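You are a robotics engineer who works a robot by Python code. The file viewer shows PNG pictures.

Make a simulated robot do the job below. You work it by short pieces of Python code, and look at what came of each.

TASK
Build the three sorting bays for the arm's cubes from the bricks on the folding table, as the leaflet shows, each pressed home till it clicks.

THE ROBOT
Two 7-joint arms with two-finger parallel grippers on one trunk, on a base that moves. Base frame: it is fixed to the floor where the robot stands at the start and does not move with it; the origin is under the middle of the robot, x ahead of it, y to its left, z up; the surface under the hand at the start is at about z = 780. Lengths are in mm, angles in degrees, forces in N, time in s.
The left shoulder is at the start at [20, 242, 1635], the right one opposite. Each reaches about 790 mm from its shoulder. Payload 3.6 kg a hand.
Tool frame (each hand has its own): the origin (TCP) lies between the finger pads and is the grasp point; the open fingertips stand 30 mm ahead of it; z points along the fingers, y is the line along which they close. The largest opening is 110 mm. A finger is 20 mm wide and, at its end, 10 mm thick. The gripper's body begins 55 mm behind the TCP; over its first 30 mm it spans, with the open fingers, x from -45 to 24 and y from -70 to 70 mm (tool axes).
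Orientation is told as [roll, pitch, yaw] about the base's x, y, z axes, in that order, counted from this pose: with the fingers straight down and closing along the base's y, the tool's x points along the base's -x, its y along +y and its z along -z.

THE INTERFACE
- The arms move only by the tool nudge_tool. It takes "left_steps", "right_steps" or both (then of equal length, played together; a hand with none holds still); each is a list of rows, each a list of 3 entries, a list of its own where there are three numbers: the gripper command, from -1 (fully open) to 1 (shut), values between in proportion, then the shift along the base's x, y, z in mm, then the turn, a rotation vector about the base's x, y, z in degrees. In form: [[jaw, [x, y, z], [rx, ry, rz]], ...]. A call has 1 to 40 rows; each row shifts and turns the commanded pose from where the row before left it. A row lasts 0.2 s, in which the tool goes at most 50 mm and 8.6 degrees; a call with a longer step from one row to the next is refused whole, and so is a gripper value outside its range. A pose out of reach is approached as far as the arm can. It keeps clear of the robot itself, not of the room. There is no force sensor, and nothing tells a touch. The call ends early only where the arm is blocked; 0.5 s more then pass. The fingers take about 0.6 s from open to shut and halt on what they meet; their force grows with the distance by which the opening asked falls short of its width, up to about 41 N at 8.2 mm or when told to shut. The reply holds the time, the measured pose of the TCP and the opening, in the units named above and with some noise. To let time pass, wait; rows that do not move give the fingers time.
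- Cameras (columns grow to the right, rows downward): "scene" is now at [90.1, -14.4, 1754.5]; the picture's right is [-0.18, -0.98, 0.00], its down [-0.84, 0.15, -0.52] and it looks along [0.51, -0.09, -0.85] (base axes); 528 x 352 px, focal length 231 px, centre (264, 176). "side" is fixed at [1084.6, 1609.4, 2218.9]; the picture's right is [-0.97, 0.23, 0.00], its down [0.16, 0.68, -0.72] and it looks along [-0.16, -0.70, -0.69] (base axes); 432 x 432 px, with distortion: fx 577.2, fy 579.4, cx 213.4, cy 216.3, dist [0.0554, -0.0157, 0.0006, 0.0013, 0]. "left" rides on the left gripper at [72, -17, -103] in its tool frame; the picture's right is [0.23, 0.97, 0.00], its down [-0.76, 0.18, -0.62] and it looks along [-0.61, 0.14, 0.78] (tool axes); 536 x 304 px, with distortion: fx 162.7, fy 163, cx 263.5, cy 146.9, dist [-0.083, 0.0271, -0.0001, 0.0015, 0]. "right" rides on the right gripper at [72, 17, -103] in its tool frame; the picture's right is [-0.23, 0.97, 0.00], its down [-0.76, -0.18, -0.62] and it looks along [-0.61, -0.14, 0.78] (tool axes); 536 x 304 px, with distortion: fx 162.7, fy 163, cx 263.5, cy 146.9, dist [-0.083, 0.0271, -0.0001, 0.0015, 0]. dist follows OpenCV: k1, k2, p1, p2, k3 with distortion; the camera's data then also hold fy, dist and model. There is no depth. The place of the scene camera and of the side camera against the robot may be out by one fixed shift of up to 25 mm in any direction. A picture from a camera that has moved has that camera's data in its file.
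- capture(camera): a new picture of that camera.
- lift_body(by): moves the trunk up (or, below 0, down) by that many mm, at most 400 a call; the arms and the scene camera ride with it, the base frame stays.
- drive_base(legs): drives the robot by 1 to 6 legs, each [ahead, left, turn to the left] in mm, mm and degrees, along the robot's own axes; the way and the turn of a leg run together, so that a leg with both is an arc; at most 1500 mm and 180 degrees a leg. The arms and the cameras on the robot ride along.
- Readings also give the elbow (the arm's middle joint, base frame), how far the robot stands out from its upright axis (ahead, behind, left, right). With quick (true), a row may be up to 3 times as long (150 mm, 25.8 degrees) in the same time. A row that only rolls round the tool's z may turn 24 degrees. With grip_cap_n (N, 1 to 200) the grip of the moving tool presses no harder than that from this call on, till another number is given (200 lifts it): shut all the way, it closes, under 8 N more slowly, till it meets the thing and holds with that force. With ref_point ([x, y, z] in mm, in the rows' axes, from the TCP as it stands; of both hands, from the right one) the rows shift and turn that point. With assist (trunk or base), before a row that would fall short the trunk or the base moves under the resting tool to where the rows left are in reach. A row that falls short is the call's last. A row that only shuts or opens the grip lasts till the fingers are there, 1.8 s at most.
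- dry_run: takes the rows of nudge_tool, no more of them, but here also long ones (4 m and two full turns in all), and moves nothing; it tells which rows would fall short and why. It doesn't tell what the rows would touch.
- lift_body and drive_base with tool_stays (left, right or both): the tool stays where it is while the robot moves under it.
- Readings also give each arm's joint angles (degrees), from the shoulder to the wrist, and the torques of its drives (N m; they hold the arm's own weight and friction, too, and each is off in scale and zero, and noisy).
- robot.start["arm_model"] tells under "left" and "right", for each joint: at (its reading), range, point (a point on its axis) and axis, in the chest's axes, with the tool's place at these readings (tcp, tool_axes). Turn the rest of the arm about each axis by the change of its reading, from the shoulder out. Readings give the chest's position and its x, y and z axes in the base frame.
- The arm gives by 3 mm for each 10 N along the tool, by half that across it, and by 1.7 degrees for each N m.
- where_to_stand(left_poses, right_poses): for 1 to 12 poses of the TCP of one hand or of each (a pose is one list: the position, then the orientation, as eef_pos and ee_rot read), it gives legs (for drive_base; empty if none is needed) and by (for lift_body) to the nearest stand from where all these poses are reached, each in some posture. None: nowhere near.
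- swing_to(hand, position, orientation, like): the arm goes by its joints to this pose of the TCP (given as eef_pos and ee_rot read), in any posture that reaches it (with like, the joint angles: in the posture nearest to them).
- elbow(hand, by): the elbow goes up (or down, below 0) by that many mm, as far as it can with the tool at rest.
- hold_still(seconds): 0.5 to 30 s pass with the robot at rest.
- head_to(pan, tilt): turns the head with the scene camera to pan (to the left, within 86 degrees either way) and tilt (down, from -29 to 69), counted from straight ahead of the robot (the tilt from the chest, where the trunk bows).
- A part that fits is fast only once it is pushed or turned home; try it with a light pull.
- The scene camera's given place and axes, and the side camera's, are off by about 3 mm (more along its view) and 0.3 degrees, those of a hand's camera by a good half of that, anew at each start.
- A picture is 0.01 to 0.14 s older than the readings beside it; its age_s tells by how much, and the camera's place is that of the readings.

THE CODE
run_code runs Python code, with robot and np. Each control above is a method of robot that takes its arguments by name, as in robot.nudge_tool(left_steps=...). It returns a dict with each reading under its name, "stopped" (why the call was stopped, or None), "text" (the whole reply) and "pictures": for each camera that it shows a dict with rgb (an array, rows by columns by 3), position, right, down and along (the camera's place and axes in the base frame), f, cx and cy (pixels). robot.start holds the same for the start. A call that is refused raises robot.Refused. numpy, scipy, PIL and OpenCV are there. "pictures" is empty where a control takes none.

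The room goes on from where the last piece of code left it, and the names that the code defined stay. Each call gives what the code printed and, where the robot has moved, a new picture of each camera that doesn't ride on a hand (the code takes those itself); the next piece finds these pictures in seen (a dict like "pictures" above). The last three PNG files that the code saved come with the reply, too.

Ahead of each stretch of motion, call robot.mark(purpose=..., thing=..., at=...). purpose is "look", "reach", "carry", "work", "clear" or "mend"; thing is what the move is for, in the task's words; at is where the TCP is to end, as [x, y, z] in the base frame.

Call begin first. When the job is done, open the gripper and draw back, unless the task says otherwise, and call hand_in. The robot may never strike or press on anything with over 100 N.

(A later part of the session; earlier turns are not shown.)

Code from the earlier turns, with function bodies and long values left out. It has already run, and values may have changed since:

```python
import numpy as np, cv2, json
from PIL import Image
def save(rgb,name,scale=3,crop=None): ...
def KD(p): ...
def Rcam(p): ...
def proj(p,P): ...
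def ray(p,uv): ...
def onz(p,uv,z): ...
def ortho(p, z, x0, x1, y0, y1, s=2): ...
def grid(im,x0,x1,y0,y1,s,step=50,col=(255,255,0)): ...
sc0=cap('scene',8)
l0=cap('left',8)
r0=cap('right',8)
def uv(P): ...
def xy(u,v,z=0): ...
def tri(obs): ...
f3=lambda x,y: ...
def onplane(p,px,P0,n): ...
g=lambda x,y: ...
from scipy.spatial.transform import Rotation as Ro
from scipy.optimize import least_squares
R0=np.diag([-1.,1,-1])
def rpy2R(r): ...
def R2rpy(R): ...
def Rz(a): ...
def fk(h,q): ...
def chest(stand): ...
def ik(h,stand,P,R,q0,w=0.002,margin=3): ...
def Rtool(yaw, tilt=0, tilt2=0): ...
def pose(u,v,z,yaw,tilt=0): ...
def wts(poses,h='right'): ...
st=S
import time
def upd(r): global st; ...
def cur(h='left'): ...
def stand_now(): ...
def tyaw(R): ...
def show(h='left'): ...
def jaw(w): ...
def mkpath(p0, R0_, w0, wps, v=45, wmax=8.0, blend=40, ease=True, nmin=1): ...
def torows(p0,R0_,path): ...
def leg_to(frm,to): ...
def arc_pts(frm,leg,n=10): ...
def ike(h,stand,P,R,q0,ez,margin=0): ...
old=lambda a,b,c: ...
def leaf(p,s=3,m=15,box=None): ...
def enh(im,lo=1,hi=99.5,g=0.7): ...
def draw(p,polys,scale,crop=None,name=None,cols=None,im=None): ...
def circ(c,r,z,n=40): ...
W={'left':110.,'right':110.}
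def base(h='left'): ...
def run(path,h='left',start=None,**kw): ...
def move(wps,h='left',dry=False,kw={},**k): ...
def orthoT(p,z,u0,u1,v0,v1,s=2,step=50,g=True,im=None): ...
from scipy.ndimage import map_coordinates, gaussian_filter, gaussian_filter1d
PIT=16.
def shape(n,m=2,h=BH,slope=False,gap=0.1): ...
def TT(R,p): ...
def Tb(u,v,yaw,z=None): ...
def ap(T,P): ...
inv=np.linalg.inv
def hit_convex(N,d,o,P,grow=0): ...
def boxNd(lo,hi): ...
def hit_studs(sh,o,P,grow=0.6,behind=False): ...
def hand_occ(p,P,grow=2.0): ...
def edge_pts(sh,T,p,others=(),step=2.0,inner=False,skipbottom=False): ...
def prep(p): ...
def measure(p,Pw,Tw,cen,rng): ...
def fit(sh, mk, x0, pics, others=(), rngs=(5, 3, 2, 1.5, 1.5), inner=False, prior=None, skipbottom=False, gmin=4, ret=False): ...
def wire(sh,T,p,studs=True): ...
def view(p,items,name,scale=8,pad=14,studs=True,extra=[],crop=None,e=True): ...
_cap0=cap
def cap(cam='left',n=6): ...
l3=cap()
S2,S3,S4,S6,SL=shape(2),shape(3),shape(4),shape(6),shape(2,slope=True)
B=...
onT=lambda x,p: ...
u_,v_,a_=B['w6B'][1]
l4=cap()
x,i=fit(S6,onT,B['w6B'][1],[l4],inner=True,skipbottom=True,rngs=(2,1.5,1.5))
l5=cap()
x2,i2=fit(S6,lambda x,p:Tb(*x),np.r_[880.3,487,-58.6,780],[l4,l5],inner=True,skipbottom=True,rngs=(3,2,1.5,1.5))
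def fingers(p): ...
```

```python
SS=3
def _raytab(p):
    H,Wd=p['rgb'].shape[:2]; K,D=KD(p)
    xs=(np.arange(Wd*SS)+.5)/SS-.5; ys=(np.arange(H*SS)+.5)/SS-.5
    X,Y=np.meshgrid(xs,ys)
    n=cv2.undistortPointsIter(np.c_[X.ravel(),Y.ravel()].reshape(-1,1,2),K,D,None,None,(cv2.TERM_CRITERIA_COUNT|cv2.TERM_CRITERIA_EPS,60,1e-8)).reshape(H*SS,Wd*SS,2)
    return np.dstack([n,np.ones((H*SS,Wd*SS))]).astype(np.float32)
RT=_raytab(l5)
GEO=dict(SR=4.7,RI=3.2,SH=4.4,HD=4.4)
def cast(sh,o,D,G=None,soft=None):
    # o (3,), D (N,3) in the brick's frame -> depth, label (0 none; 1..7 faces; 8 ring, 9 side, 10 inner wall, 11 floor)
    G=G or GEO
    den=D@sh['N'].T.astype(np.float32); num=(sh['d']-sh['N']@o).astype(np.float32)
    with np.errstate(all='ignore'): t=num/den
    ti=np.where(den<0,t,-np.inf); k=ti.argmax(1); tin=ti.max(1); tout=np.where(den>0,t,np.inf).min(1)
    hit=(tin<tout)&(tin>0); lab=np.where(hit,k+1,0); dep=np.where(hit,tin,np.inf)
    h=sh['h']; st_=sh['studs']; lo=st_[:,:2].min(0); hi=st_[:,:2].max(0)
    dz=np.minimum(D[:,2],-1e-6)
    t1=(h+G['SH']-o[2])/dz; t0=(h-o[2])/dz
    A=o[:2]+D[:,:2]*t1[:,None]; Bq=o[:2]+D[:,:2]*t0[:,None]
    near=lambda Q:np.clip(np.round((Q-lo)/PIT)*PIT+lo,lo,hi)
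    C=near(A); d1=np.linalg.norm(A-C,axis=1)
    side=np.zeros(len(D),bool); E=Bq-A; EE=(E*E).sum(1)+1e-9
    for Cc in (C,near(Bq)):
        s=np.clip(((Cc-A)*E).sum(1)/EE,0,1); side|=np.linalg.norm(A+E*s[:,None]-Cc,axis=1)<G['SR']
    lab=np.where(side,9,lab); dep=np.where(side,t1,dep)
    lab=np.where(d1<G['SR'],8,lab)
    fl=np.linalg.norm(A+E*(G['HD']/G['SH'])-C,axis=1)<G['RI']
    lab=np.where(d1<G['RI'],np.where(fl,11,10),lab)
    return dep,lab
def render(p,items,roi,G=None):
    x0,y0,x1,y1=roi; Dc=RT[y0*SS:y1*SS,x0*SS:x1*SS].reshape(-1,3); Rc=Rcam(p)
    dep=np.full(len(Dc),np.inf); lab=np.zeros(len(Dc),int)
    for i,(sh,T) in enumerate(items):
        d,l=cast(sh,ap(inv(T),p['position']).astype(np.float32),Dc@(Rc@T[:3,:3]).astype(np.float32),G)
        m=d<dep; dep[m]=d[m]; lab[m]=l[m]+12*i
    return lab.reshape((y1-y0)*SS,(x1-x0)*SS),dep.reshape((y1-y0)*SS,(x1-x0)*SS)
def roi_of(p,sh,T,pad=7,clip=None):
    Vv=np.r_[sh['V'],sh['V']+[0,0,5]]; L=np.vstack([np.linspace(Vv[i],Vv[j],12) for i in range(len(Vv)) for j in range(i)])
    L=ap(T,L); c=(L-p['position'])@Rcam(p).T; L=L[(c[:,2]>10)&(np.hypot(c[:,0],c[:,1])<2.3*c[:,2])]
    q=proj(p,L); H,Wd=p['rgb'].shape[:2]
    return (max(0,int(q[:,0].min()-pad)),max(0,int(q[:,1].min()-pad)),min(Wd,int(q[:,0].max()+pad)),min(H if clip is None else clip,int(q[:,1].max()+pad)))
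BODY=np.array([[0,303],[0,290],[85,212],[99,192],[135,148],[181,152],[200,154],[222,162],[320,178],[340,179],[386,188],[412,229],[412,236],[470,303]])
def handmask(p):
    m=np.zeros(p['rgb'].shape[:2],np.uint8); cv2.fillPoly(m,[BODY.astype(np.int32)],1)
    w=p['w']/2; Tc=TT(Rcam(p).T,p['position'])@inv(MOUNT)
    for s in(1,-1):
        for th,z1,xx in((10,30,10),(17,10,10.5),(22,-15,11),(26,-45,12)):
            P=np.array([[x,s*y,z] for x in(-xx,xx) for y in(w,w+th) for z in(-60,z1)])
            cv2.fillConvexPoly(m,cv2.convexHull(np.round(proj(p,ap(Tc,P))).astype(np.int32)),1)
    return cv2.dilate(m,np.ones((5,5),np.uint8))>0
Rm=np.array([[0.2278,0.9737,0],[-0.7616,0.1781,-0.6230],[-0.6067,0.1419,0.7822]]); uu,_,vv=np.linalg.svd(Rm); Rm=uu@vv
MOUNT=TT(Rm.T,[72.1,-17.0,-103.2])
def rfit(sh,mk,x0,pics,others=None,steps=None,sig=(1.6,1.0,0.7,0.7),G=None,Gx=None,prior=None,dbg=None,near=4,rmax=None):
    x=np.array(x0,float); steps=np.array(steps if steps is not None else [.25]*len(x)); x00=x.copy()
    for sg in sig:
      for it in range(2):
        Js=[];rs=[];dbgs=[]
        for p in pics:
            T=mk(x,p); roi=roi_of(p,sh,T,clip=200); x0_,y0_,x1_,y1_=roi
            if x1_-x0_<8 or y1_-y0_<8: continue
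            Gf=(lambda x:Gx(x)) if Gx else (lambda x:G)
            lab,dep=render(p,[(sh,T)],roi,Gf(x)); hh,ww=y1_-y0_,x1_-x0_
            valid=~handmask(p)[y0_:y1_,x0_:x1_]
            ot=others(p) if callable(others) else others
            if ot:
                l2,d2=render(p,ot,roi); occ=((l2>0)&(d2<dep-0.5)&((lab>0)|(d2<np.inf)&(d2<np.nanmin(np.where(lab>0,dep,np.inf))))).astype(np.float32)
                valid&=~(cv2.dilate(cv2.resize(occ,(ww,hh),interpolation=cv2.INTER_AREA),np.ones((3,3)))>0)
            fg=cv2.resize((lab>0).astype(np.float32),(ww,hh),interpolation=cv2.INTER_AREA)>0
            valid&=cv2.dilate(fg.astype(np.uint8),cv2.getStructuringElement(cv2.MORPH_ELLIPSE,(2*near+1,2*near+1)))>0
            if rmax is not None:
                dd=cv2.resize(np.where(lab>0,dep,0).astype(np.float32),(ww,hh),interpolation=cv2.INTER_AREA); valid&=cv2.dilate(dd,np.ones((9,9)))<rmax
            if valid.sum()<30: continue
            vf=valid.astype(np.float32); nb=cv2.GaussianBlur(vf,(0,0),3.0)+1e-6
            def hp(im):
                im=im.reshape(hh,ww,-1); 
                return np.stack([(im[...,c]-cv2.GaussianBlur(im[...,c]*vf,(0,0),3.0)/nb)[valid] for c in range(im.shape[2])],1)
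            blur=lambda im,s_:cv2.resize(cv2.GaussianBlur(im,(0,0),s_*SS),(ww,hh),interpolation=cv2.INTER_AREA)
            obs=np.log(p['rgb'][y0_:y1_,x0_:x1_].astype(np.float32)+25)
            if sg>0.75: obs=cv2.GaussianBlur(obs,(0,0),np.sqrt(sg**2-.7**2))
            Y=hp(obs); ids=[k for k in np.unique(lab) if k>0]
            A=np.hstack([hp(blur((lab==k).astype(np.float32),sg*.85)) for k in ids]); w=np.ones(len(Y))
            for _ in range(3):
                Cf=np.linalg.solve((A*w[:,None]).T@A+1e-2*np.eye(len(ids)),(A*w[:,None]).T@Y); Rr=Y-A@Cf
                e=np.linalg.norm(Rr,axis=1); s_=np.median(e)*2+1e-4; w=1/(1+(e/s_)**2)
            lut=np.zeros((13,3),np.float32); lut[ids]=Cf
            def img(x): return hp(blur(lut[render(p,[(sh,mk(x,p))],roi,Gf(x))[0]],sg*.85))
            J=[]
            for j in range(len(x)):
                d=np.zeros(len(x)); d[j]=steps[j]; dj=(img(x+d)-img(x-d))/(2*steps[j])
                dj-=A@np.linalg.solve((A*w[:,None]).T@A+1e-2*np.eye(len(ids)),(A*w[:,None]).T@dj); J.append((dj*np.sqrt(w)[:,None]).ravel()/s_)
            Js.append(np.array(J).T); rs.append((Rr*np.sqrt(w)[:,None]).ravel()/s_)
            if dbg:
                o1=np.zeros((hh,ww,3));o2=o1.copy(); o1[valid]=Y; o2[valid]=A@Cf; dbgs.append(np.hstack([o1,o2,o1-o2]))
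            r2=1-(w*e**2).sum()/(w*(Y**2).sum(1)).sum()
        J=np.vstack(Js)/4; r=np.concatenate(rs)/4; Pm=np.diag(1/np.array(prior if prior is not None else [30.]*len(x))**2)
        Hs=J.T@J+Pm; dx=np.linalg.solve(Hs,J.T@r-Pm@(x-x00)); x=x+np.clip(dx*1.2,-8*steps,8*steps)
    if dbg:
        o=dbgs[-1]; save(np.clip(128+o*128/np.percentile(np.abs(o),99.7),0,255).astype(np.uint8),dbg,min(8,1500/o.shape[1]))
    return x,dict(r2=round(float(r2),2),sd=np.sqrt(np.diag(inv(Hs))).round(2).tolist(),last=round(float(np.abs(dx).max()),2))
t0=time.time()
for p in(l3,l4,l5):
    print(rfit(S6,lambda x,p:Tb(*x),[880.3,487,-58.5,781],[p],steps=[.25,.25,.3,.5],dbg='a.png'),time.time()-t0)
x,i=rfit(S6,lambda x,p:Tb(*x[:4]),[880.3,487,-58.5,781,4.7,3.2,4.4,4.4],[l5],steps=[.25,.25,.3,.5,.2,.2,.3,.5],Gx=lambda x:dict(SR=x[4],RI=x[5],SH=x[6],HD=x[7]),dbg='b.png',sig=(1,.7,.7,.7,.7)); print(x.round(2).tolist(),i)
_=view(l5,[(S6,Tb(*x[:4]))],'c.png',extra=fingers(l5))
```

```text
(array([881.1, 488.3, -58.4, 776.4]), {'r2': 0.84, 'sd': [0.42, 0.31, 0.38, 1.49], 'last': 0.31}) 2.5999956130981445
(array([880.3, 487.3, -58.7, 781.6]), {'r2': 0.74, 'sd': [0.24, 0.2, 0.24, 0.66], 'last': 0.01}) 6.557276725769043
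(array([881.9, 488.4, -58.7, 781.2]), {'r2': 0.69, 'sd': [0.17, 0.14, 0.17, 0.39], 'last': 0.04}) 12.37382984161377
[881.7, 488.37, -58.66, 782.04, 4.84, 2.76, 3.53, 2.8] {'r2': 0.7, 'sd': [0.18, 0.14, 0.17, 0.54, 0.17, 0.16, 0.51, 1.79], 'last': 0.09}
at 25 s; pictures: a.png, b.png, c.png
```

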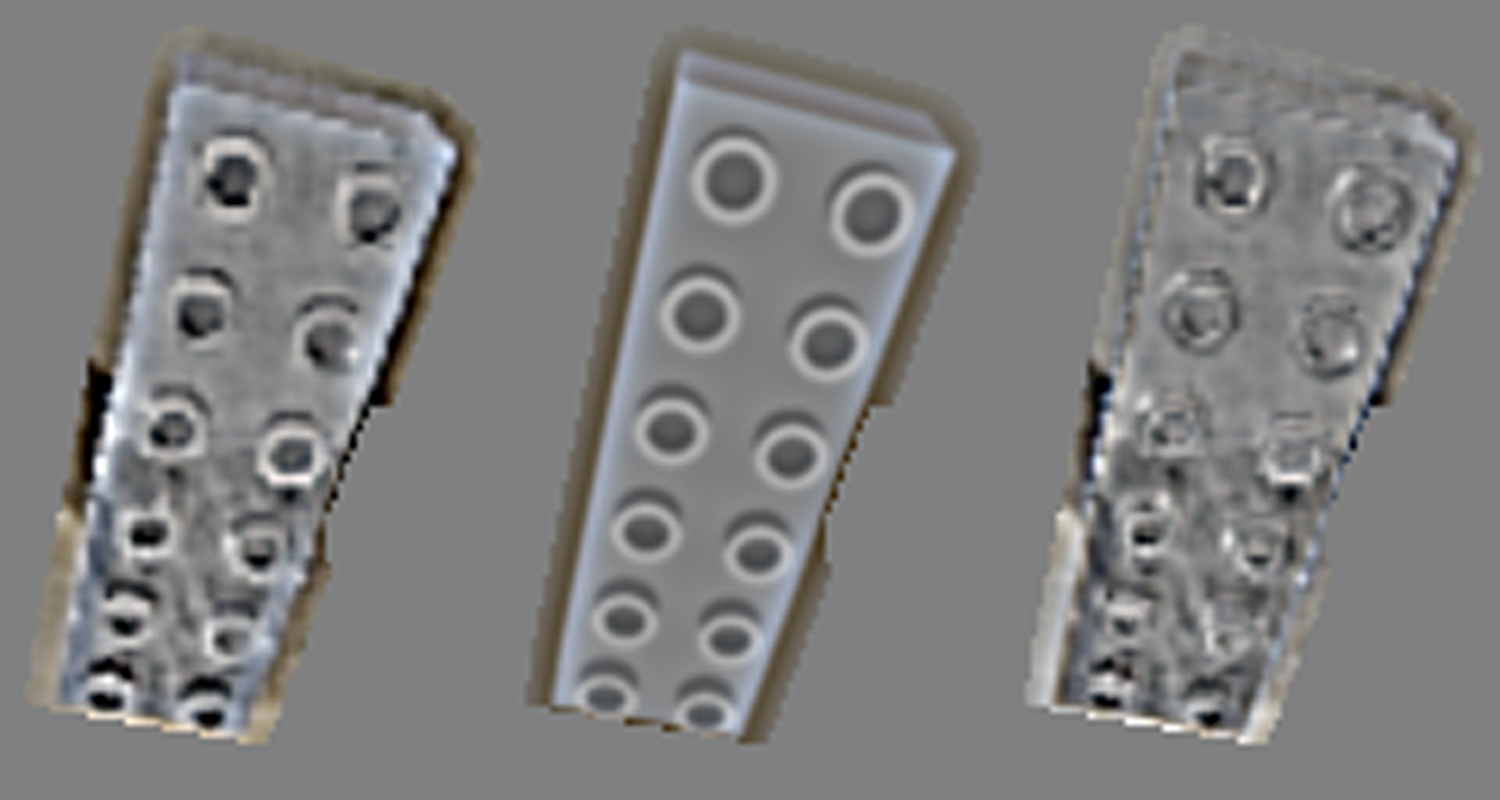

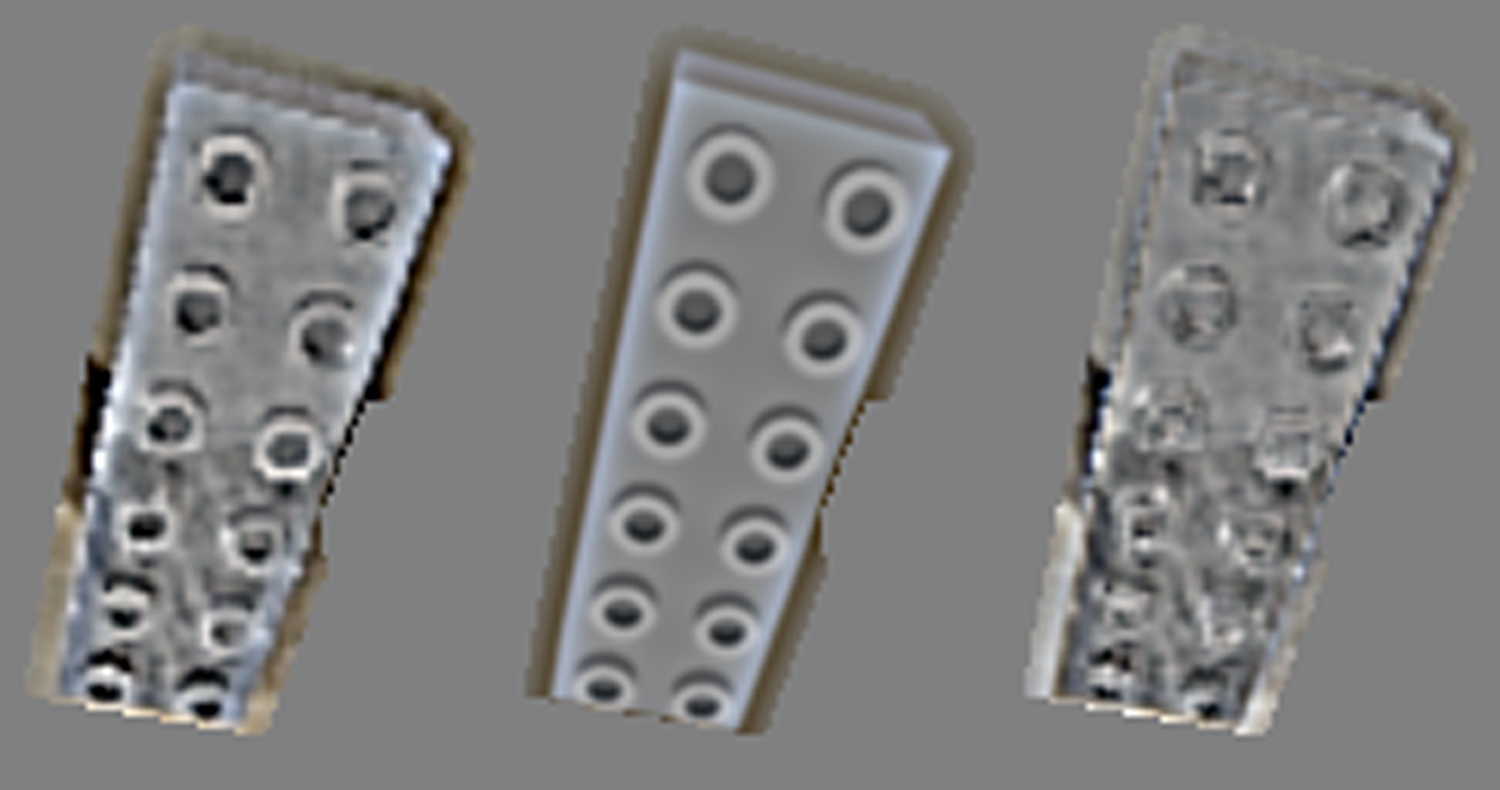

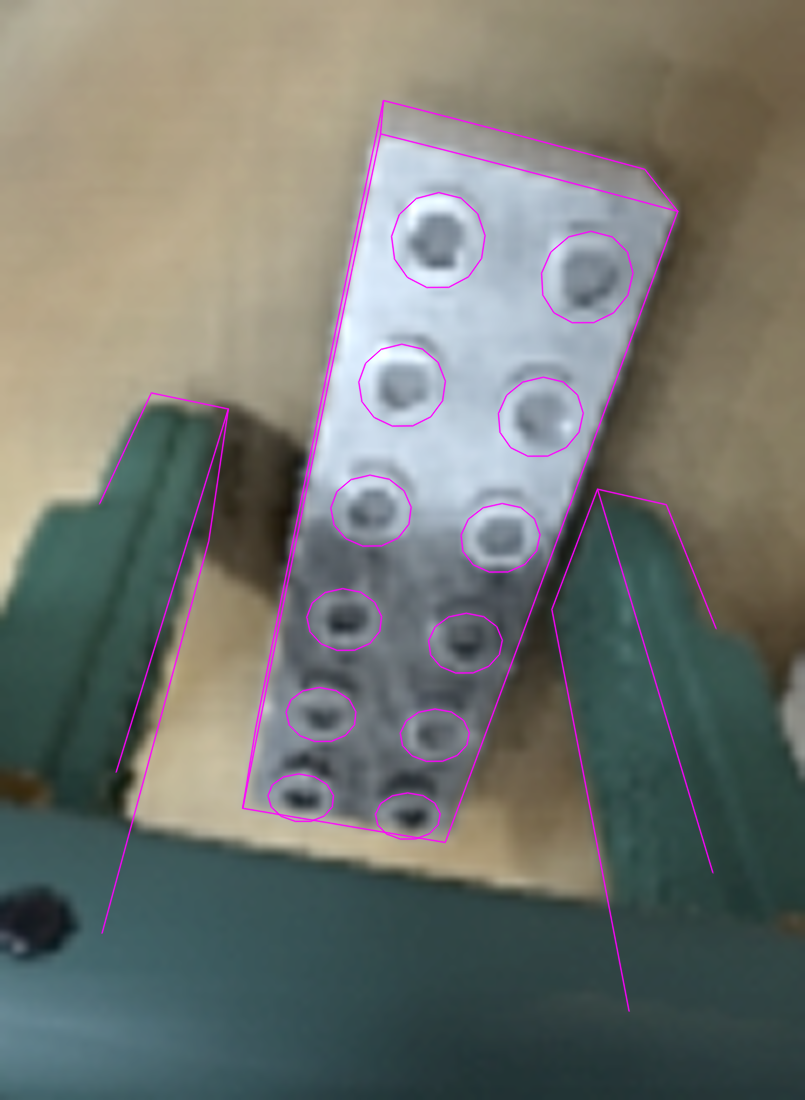

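```python
GEO=dict(SR=4.8,RI=2.85,SH=4.0,HD=4.0)
def grip(w=0,h='left',**kw):
    r=upd(robot.nudge_tool(**{h+'_steps':[[jaw(w),[0,0,0],[0,0,0]]]},**kw)); W[h]=w; return r
def toolT(p): return TT(Rcam(p).T,p['position'])@inv(MOUNT)
def Th(x):  # held brick in tool frame: dx,dy,dz(bottom), rx,ry,rz, base yaw
    return TT(Ro.from_euler('xyz',x[3:6],degrees=True).as_matrix()@R0@Rz(HY),x[:3])
HY=0
grip(0); show()
l6=cap()
mkH=lambda x,p:toolT(p)@Th(x)
hs=[.25,.25,.5,.6,.5,.3]
xh,i=rfit(S6,mkH,[0,0,37,0,0,0],[l6],steps=hs,prior=[5,5,5,.5,.5,1],dbg='a.png'); print(xh.round(2).tolist(),i)
robot.mark(purpose='carry',thing='white 2x6 brick',at=[float(x) for x in xy(751,-219,825)])
r=move([(xy(880,487,862),Rtool(-58.6),0),(xy(830,400,950),Rtool(-40),0),(xy(699,192,955),Rtool(3),0)],blend=45); show()
l7=cap()
xh2,i=rfit(S6,mkH,xh,[l7],steps=hs,prior=[5,5,5,.5,.5,1],dbg='b.png'); print(xh2.round(2).tolist(),i)
m=handmask(l7); im=l7['rgb'].copy(); im[m&~(cv2.erode(m.astype(np.uint8),np.ones((3,3)))>0)]=(255,0,255); save(im,'c.png',3)
```

```text
t 25.7 stopped None left tcp [879.7 486.1 817.8] rot [ -0.   -0.2 -58.6] w 30.2 elbow [ 604.5  571.9 1032.8] q [-22.8, 23.6, 62.7, 82.3, 69.6, -108.9, -2.8] stand [ 233.1  440.6  -80.  -349.9]
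[2.42, -1.36, 35.3, -0.13, -0.07, 0.19] {'r2': 0.76, 'sd': [0.24, 0.2, 0.38, 0.43, 0.32, 0.18], 'last': 0.12}
t 28.4 stopped None left tcp [700.7 192.  954.3] rot [0.2 0.2 3.1] w 30.2 elbow [ 728.3  475.2 1099.1] q [-4.1, 54.1, 4.9, 118.1, 101.8, -127.8, 148.9] stand [ 233.1  440.6  -80.  -349.7]
[2.01, -1.01, 36.11, 0.04, -0.18, 0.19] {'r2': 0.71, 'sd': [0.22, 0.18, 0.36, 0.37, 0.29, 0.18], 'last': 0.11}
at 28 s; pictures: scene, side, a.png, b.png, c.png
```

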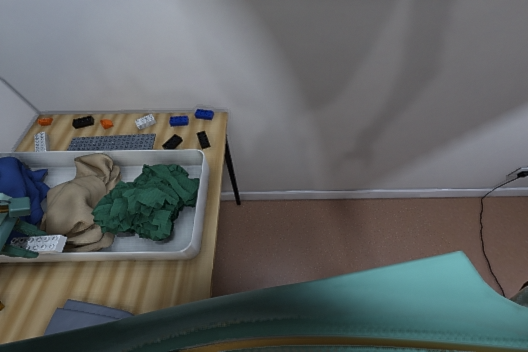

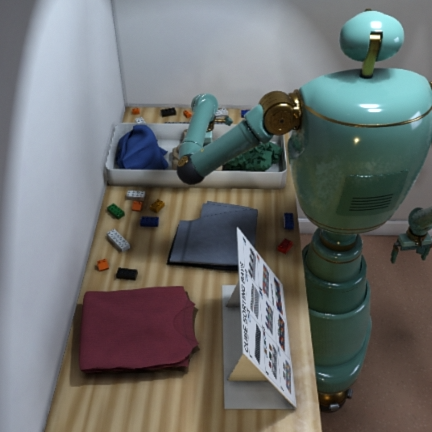

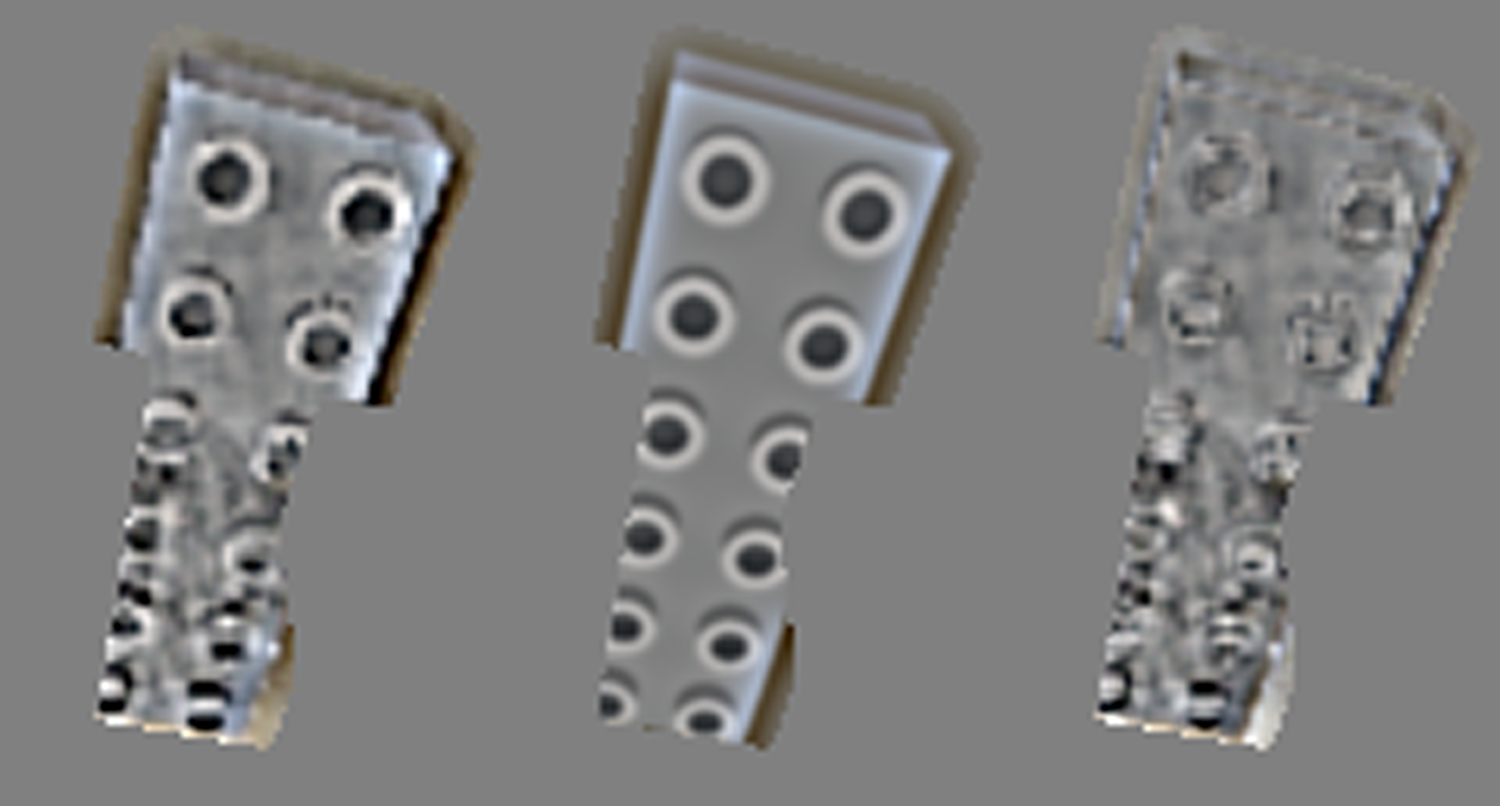

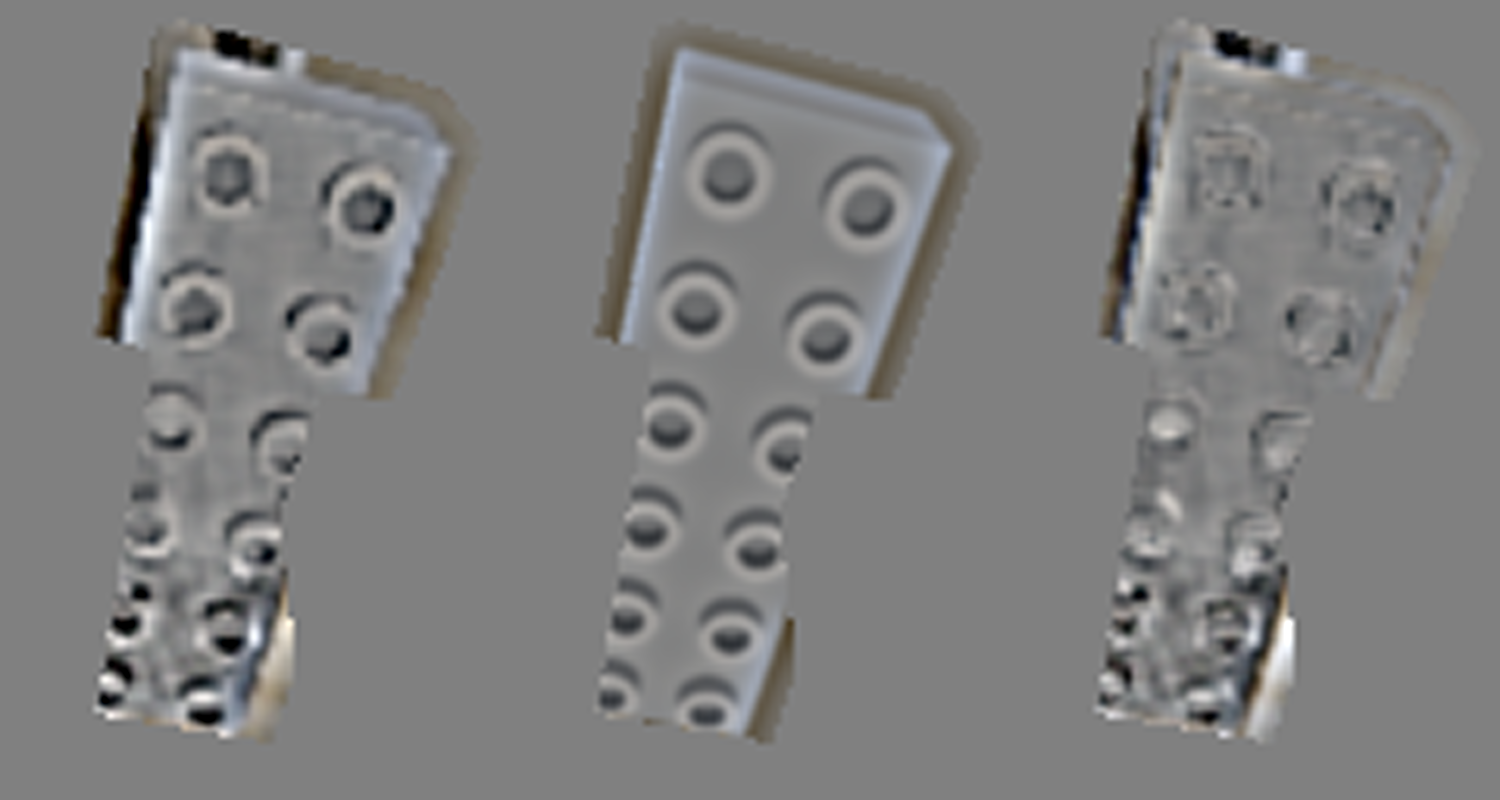

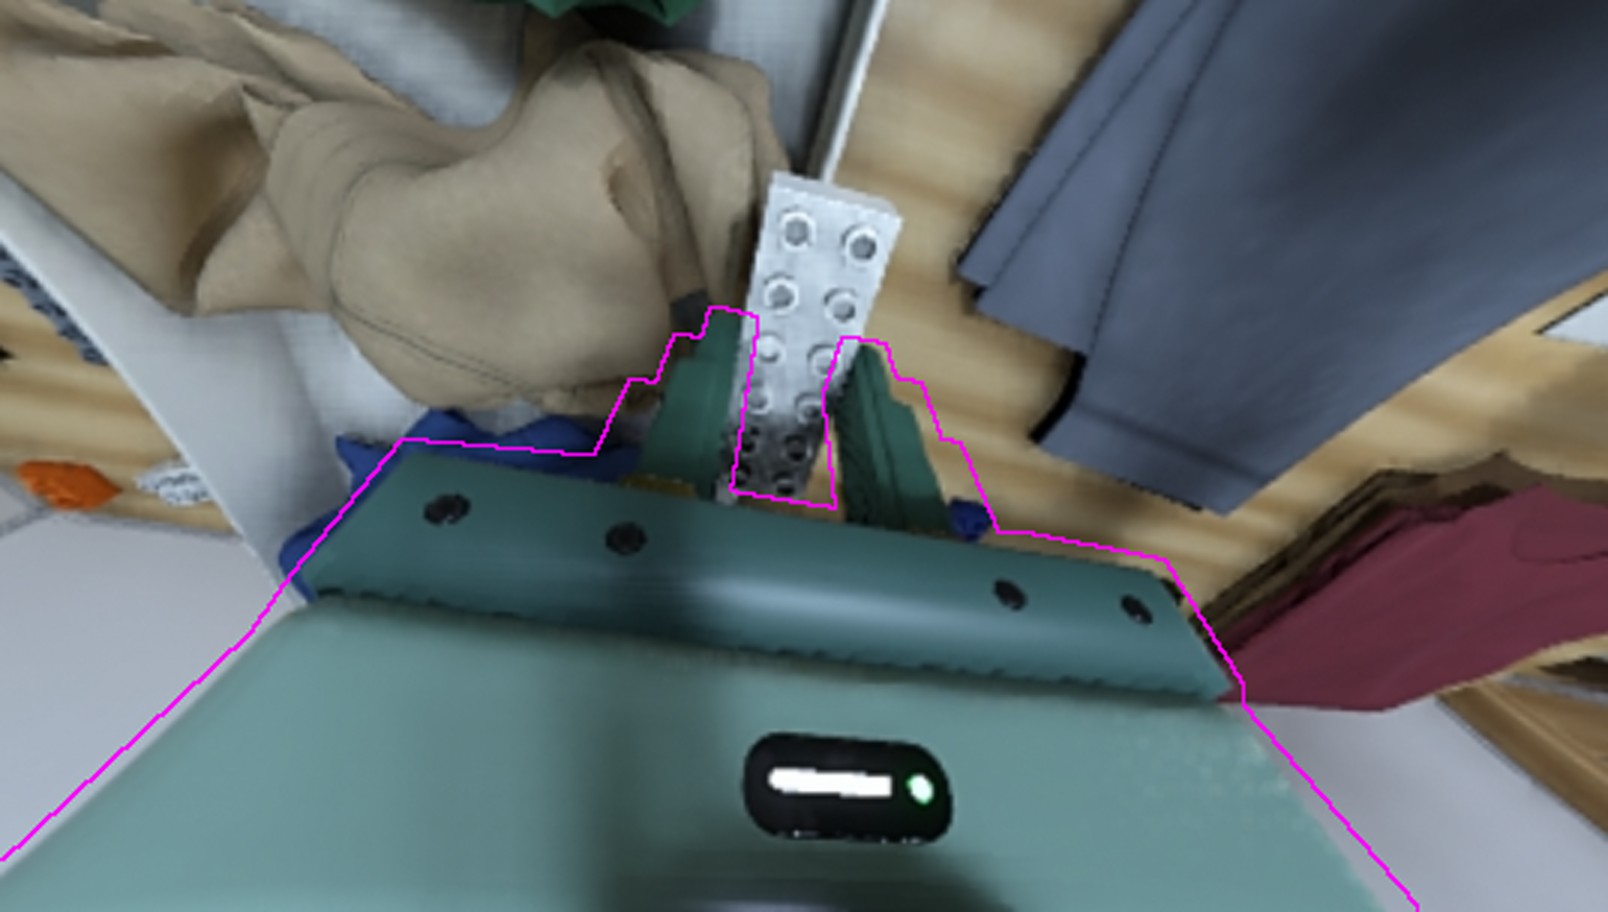

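```python
def drive(u,v,phi,**kw):
    r=upd(robot.drive_base(legs=[leg_to(stand_now(),(u,v,phi))],**kw)); return r
drive(260,40,-80); show()
l8=cap(); save(l8['rgb'],'a.png',3)
Image.fromarray(orthoT(l8,790,400,1050,-400,-80,2)).save('b.png')
```

```text
t 32.4 stopped None left tcp [ 727.3 -208.1  954.9] rot [0.2 0.2 3.1] w 30.2 elbow [ 754.1   77.7 1099.1] q [-4.1, 54.1, 5.0, 118.1, 101.8, -127.8, 148.8] stand [ 260.9   38.2  -80.1 -349.8]
at 32 s; pictures: scene, side, a.png, b.png
```

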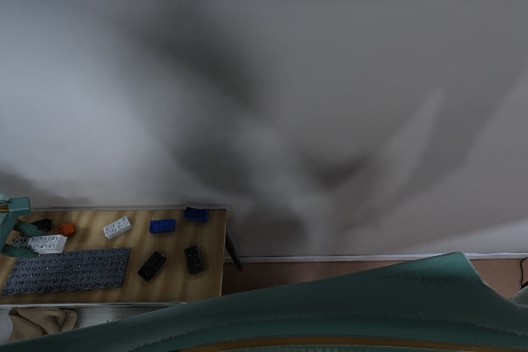

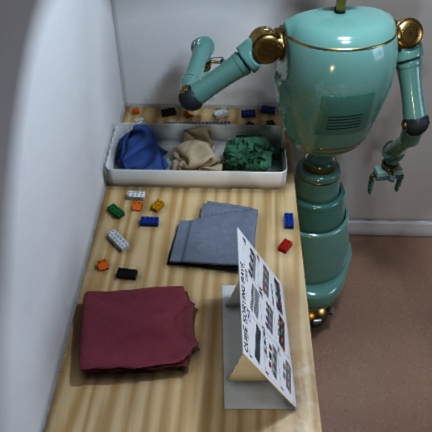

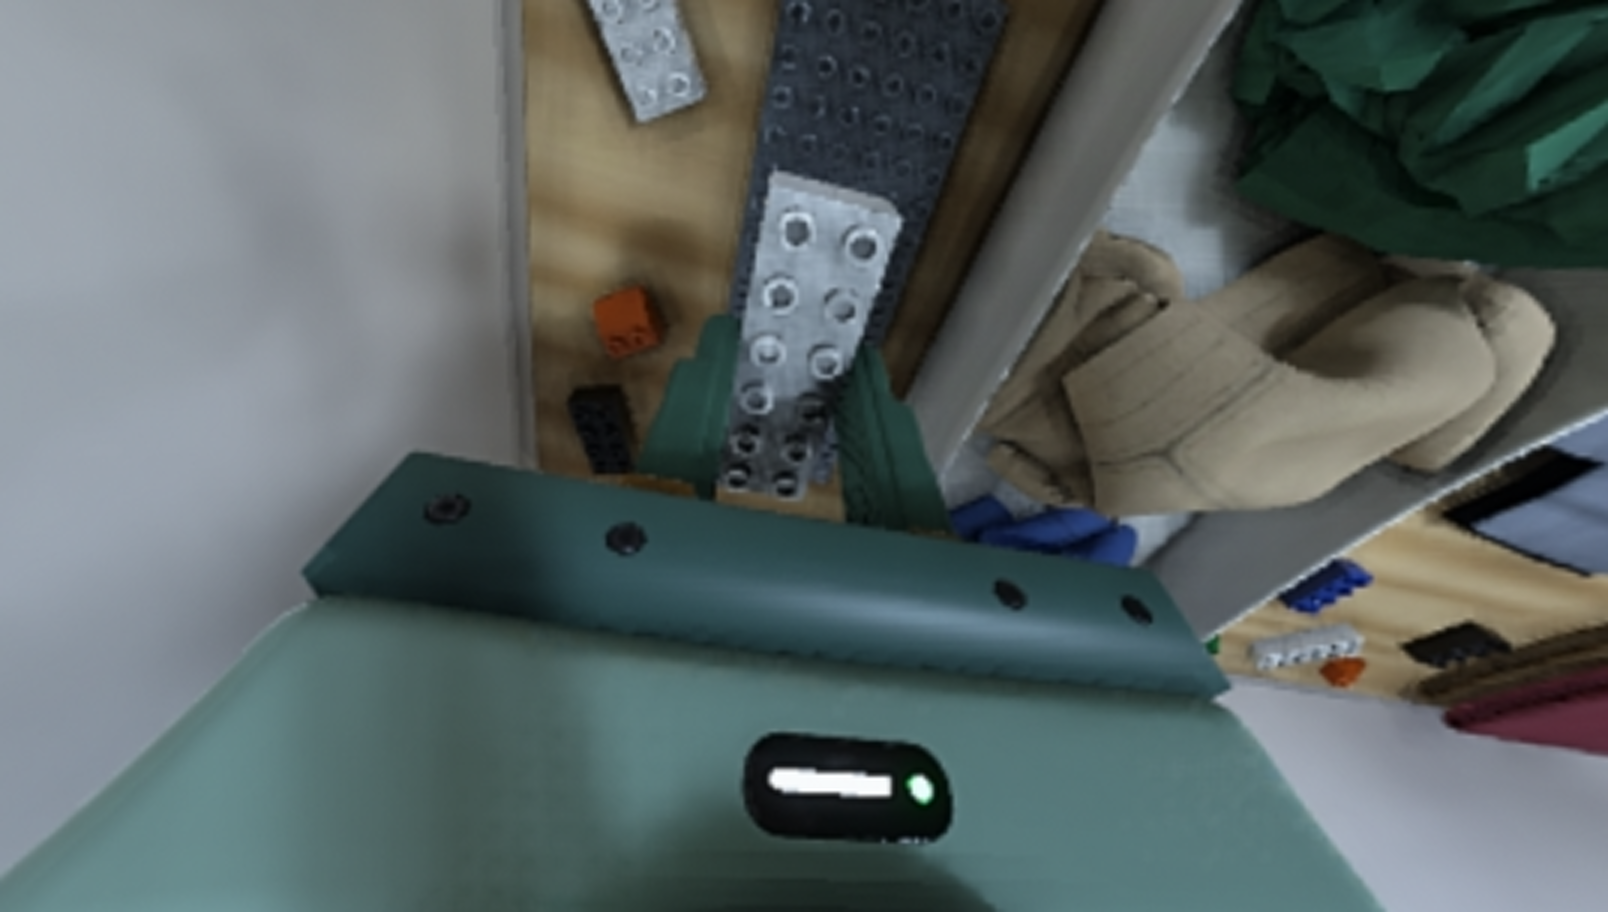

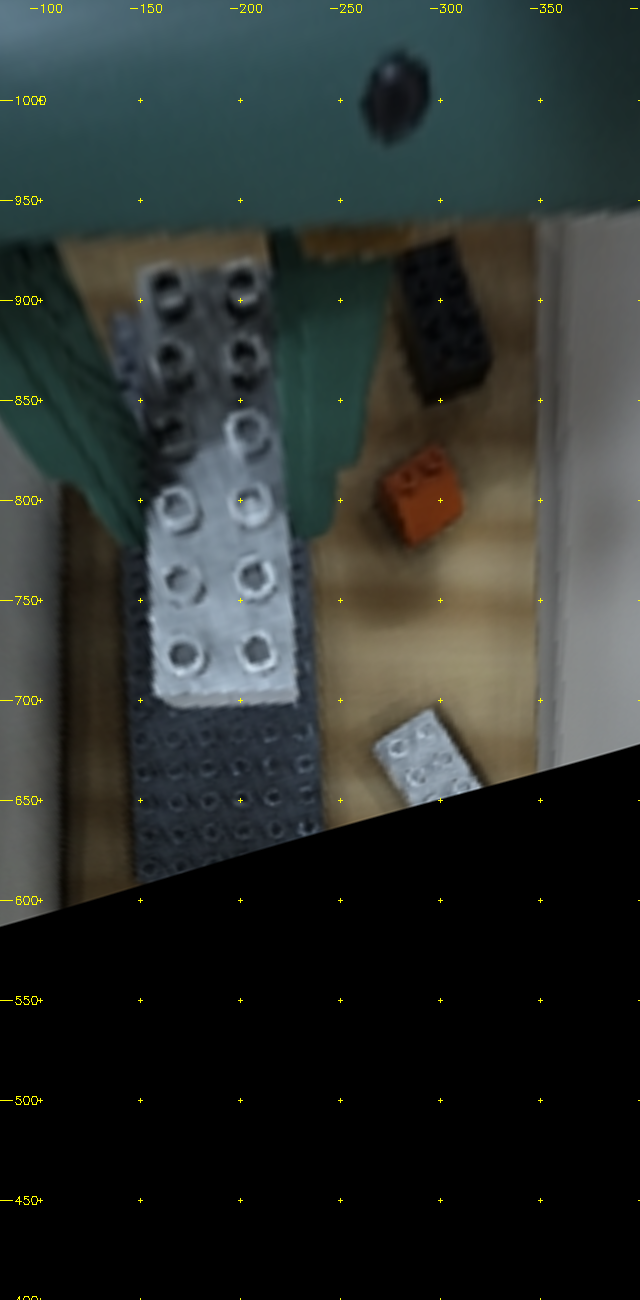

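```python
SP=shape(18,6,9.6)
sc4=cap('scene',6)
held=lambda p:[(HS,toolT(p)@Th(xh))]
HS=S6; xh=(xh+xh2)/2
for nm,p in(('r0',r0),('l0',l0),('sc0',sc0),('sc4',sc4),('l8',l8)):
    x,i=fit(SP,onT,[752,-187,3],[p],others=held(p) if p is l8 else (),rngs=(4,3,2,1.5)); print(nm,x,i)
xp,i=rfit(SP,lambda x,p:Tb(*x),[752,-189,2.3,780],[l8],others=held,steps=[.4,.4,.15,.7],dbg='a.png'); print(xp.round(2).tolist(),i)
_=view(l8,[(SP,Tb(*xp))],'b.png')
_=view(sc4,[(SP,Tb(*xp))],'c.png',studs=False)
```

```text
r0 [ 750.9 -185.2    2.6] {'n': 356, 'mad': 0.07, 'bias': np.float64(-0.09), 'sd': [0.32, 0.25, 0.17]}
l0 [ 753.4 -184.3    3.6] {'n': 308, 'mad': 0.06, 'bias': np.float64(-0.02), 'sd': [0.57, 0.52, 0.29]}
sc0 [ 767.9 -176.4    0.3] {'n': 364, 'mad': 0.14, 'bias': np.float64(1.31), 'sd': [0.76, 0.28, 0.15]}
sc4 [ 757.6 -188.4    3.4] {'n': 348, 'mad': 0.19, 'bias': np.float64(-0.6), 'sd': [0.29, 0.13, 0.1]}
l8 [ 752.9 -188.6    2.7] {'n': 161, 'mad': 0.1, 'bias': np.float64(-0.34), 'sd': [1.38, 0.15, 0.11]}
[750.95, -187.61, 3.19, 790.66] {'r2': 0.28, 'sd': [0.64, 0.59, 0.39, 1.6], 'last': 0.12}
at 32 s; pictures: a.png, b.png, c.png
```

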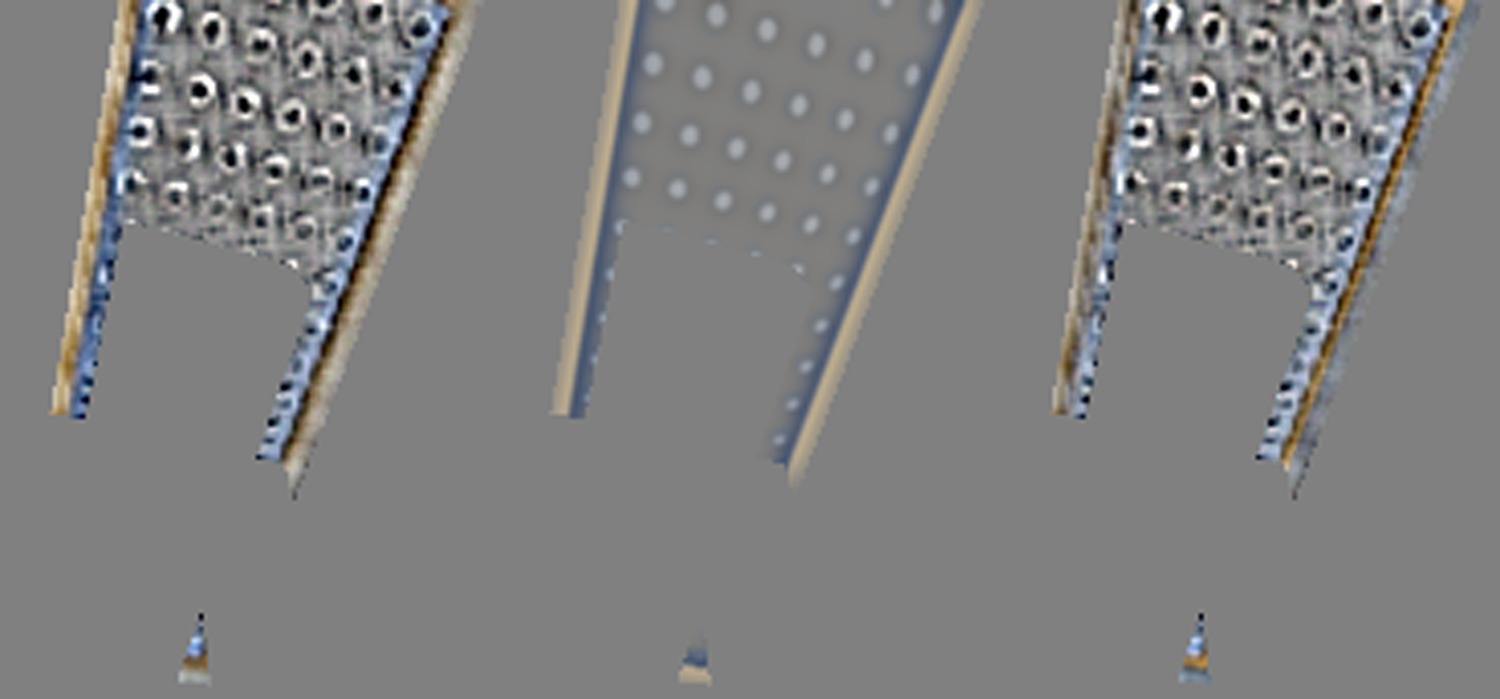

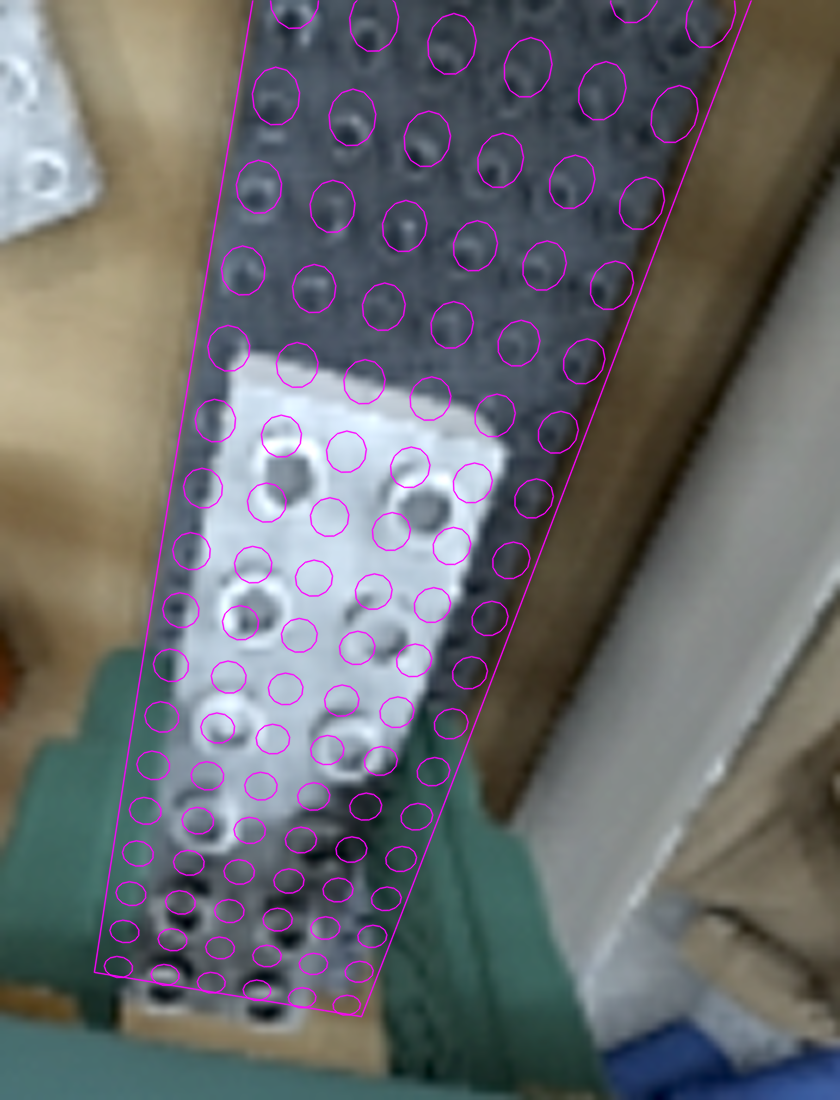

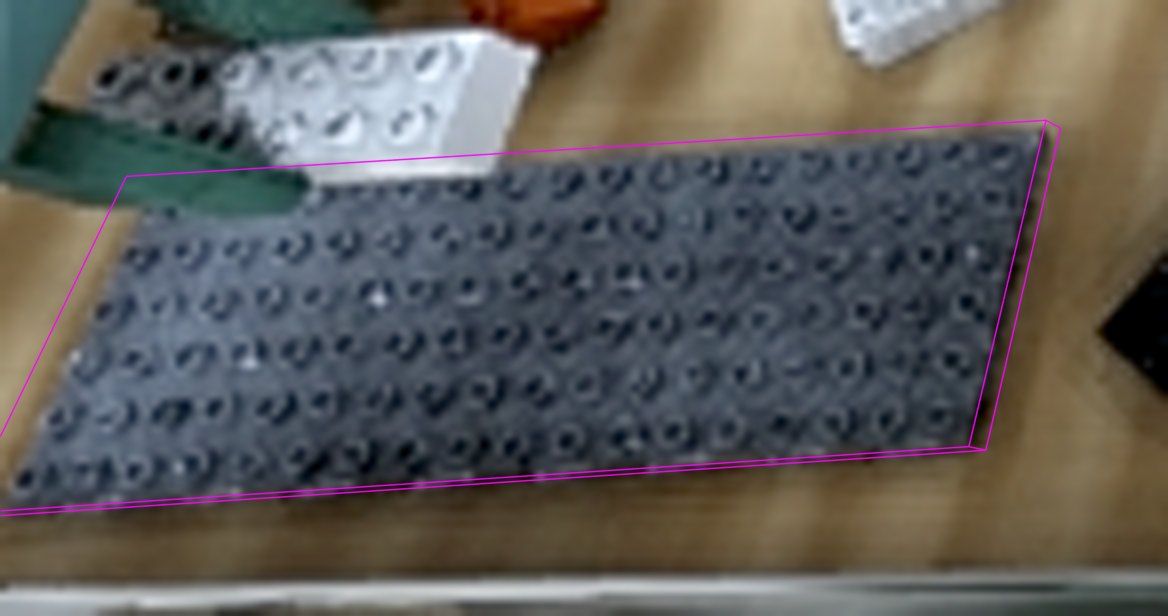

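```python
def gray(p):
    if 'lg' not in p: p['lg']=np.log(p['rgb'].astype(np.float32).mean(2)+15)
    return p['lg']
_g=np.arange(-6,6.01,.5); _X,_Y=np.meshgrid(_g,_g,indexing='ij'); _r=np.hypot(_X,_Y)
TPL=np.where(_r<2.6,-1.3,np.where((_r>3.1)&(_r<4.7),1.,np.where((_r>5.2)&(_r<6.1),-.4,0))); TPL=gaussian_filter(TPL,1.0); TPL-=TPL[_r<6.1].mean(); TPL[_r>=6.1]=0; TPL=TPL.astype(np.float32)
def stud_obs(p,sh,T,others=(),rng=3.,mask=None,minpx=0.45):
    C=sh['studs']+[0,0,GEO['SH']]; Cw=ap(T,C); hm=handmask(p); H,Wd=hm.shape; out=[]
    g=np.arange(-6-rng,6+rng+.01,.5); X,Y=np.meshgrid(g,g,indexing='ij')
    for c,cw in zip(C,Cw):
        cc=(cw-p['position'])@Rcam(p).T
        if cc[2]<20 or np.hypot(cc[0],cc[1])>2*cc[2]: continue
        ring=ap(T,circ(c,5.3,c[2],9)); q=proj(p,ring)
        if q.min()<1 or q[:,0].max()>Wd-2 or q[:,1].max()>H-2: continue
        if hm[q[:,1].round().astype(int),q[:,0].round().astype(int)].any(): continue
        occ=False
        for s2,T2 in others:
            Ti=inv(T2); o2=ap(Ti,p['position']); Q=ap(Ti,ring)
            if hit_convex(s2['N'],s2['d'],o2,Q,0.5).any() or (hit_studs(s2,o2,Q)&(Q[:,2]<s2['h'])).any(): occ=True;break
        if occ: continue
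        Jm=(proj(p,ap(T,[c+[1,0,0],c+[0,1,0]]))-proj(p,cw)); sc=np.linalg.svd(Jm)[1].min()
        if sc<minpx: continue
        qq=proj(p,ap(T,np.c_[X.ravel()+c[0],Y.ravel()+c[1],np.full(X.size,c[2])])).astype(np.float32)
        pa=cv2.remap(gray(p),qq[:,0].reshape(X.shape),qq[:,1].reshape(X.shape),cv2.INTER_CUBIC,borderMode=cv2.BORDER_REPLICATE)
        m=cv2.matchTemplate(pa,TPL,cv2.TM_CCOEFF_NORMED); i,j=np.unravel_index(m.argmax(),m.shape)
        if i in(0,m.shape[0]-1) or j in(0,m.shape[1]-1) or m[i,j]<0.25: continue
        di=.5*(m[i-1,j]-m[i+1,j])/(m[i-1,j]-2*m[i,j]+m[i+1,j]); dj=.5*(m[i,j-1]-m[i,j+1])/(m[i,j-1]-2*m[i,j]+m[i,j+1])
        off=np.array([(i+di)*.5-rng,(j+dj)*.5-rng,0])
        out.append((c,proj(p,ap(T,c+off))[0],m[i,j]))
    return out
def sfit(parts,mk,x0,pics,others=None,rngs=(4,2.5,2),prior=None,ret=False):
    # parts: list of (shape, pose in the assembly's frame)
    x=np.array(x0,float); x00=x.copy(); pr=1/np.array(prior if prior is not None else [100.]*len(x))
    for rng in rngs:
        obs=[]
        for p in pics:
            T=mk(x,p); ot=list(others(p)) if others else []; C=[];M=[];Wt=[]
            for k,(sh,Tl) in enumerate(parts):
                o=stud_obs(p,sh,T@Tl,ot+[(s2,T@T2) for j,(s2,T2) in enumerate(parts) if j!=k and (T2[2,3]+s2['h']>Tl[2,3]+sh['h']+1)],rng)
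                for c,m,s in o: C.append(ap(Tl,c)); M.append(m); Wt.append(s)
            if C: obs.append((p,np.array(C),np.array(M),np.array(Wt)))
        def f(x): return np.concatenate([((proj(p,ap(mk(x,p),C))-M)*(w[:,None]/.6)/.35).ravel() for p,C,M,w in obs]+[(x-x00)*pr])
        s=least_squares(f,x,loss='soft_l1',f_scale=1.2); x=s.x
    res=np.vstack([proj(p,ap(mk(x,p),C))-M for p,C,M,w in obs])
    info=dict(n=len(res),med=round(float(np.median(np.linalg.norm(res,axis=1))),2),sd=np.sqrt(np.diag(inv(s.jac.T@s.jac))).round(2).tolist())
    return (x,info,obs) if ret else (x,info)
PARTS=[(SP,np.eye(4))]
xp,i=sfit(PARTS,lambda x,p:Tb(*x),[752.5,-188.6,2.7,780],[l8],others=held); print(xp.round(2).tolist(),i)
_=view(l8,[(SP,Tb(*xp))],'b.png',crop=(220,0,350,130))
for p in (l6,l7,l8): print(sfit([(S6,np.eye(4))],mkH,xh,[p],prior=[5,5,5,.3,.3,1]))
```

```text
[754.48, -187.71, 3.05, 779.53] {'n': 29, 'med': 0.28, 'sd': [0.08, 0.29, 0.14, 0.73]}
(array([ 2.7, -1.6, 34.2, -0.1, -0.1,  0.3]), {'n': 5, 'med': 0.06, 'sd': [0.31, 0.22, 0.62, 0.3, 0.29, 0.26]})
(array([ 2.2, -1.1, 35. , -0. , -0.1,  0.6]), {'n': 5, 'med': 0.27, 'sd': [0.35, 0.25, 0.72, 0.3, 0.3, 0.33]})
(array([ 2.1, -1.1, 35.1, -0. , -0.1,  0.5]), {'n': 5, 'med': 0.14, 'sd': [0.32, 0.22, 0.64, 0.3, 0.28, 0.26]})
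at 32 s; pictures: b.png
```

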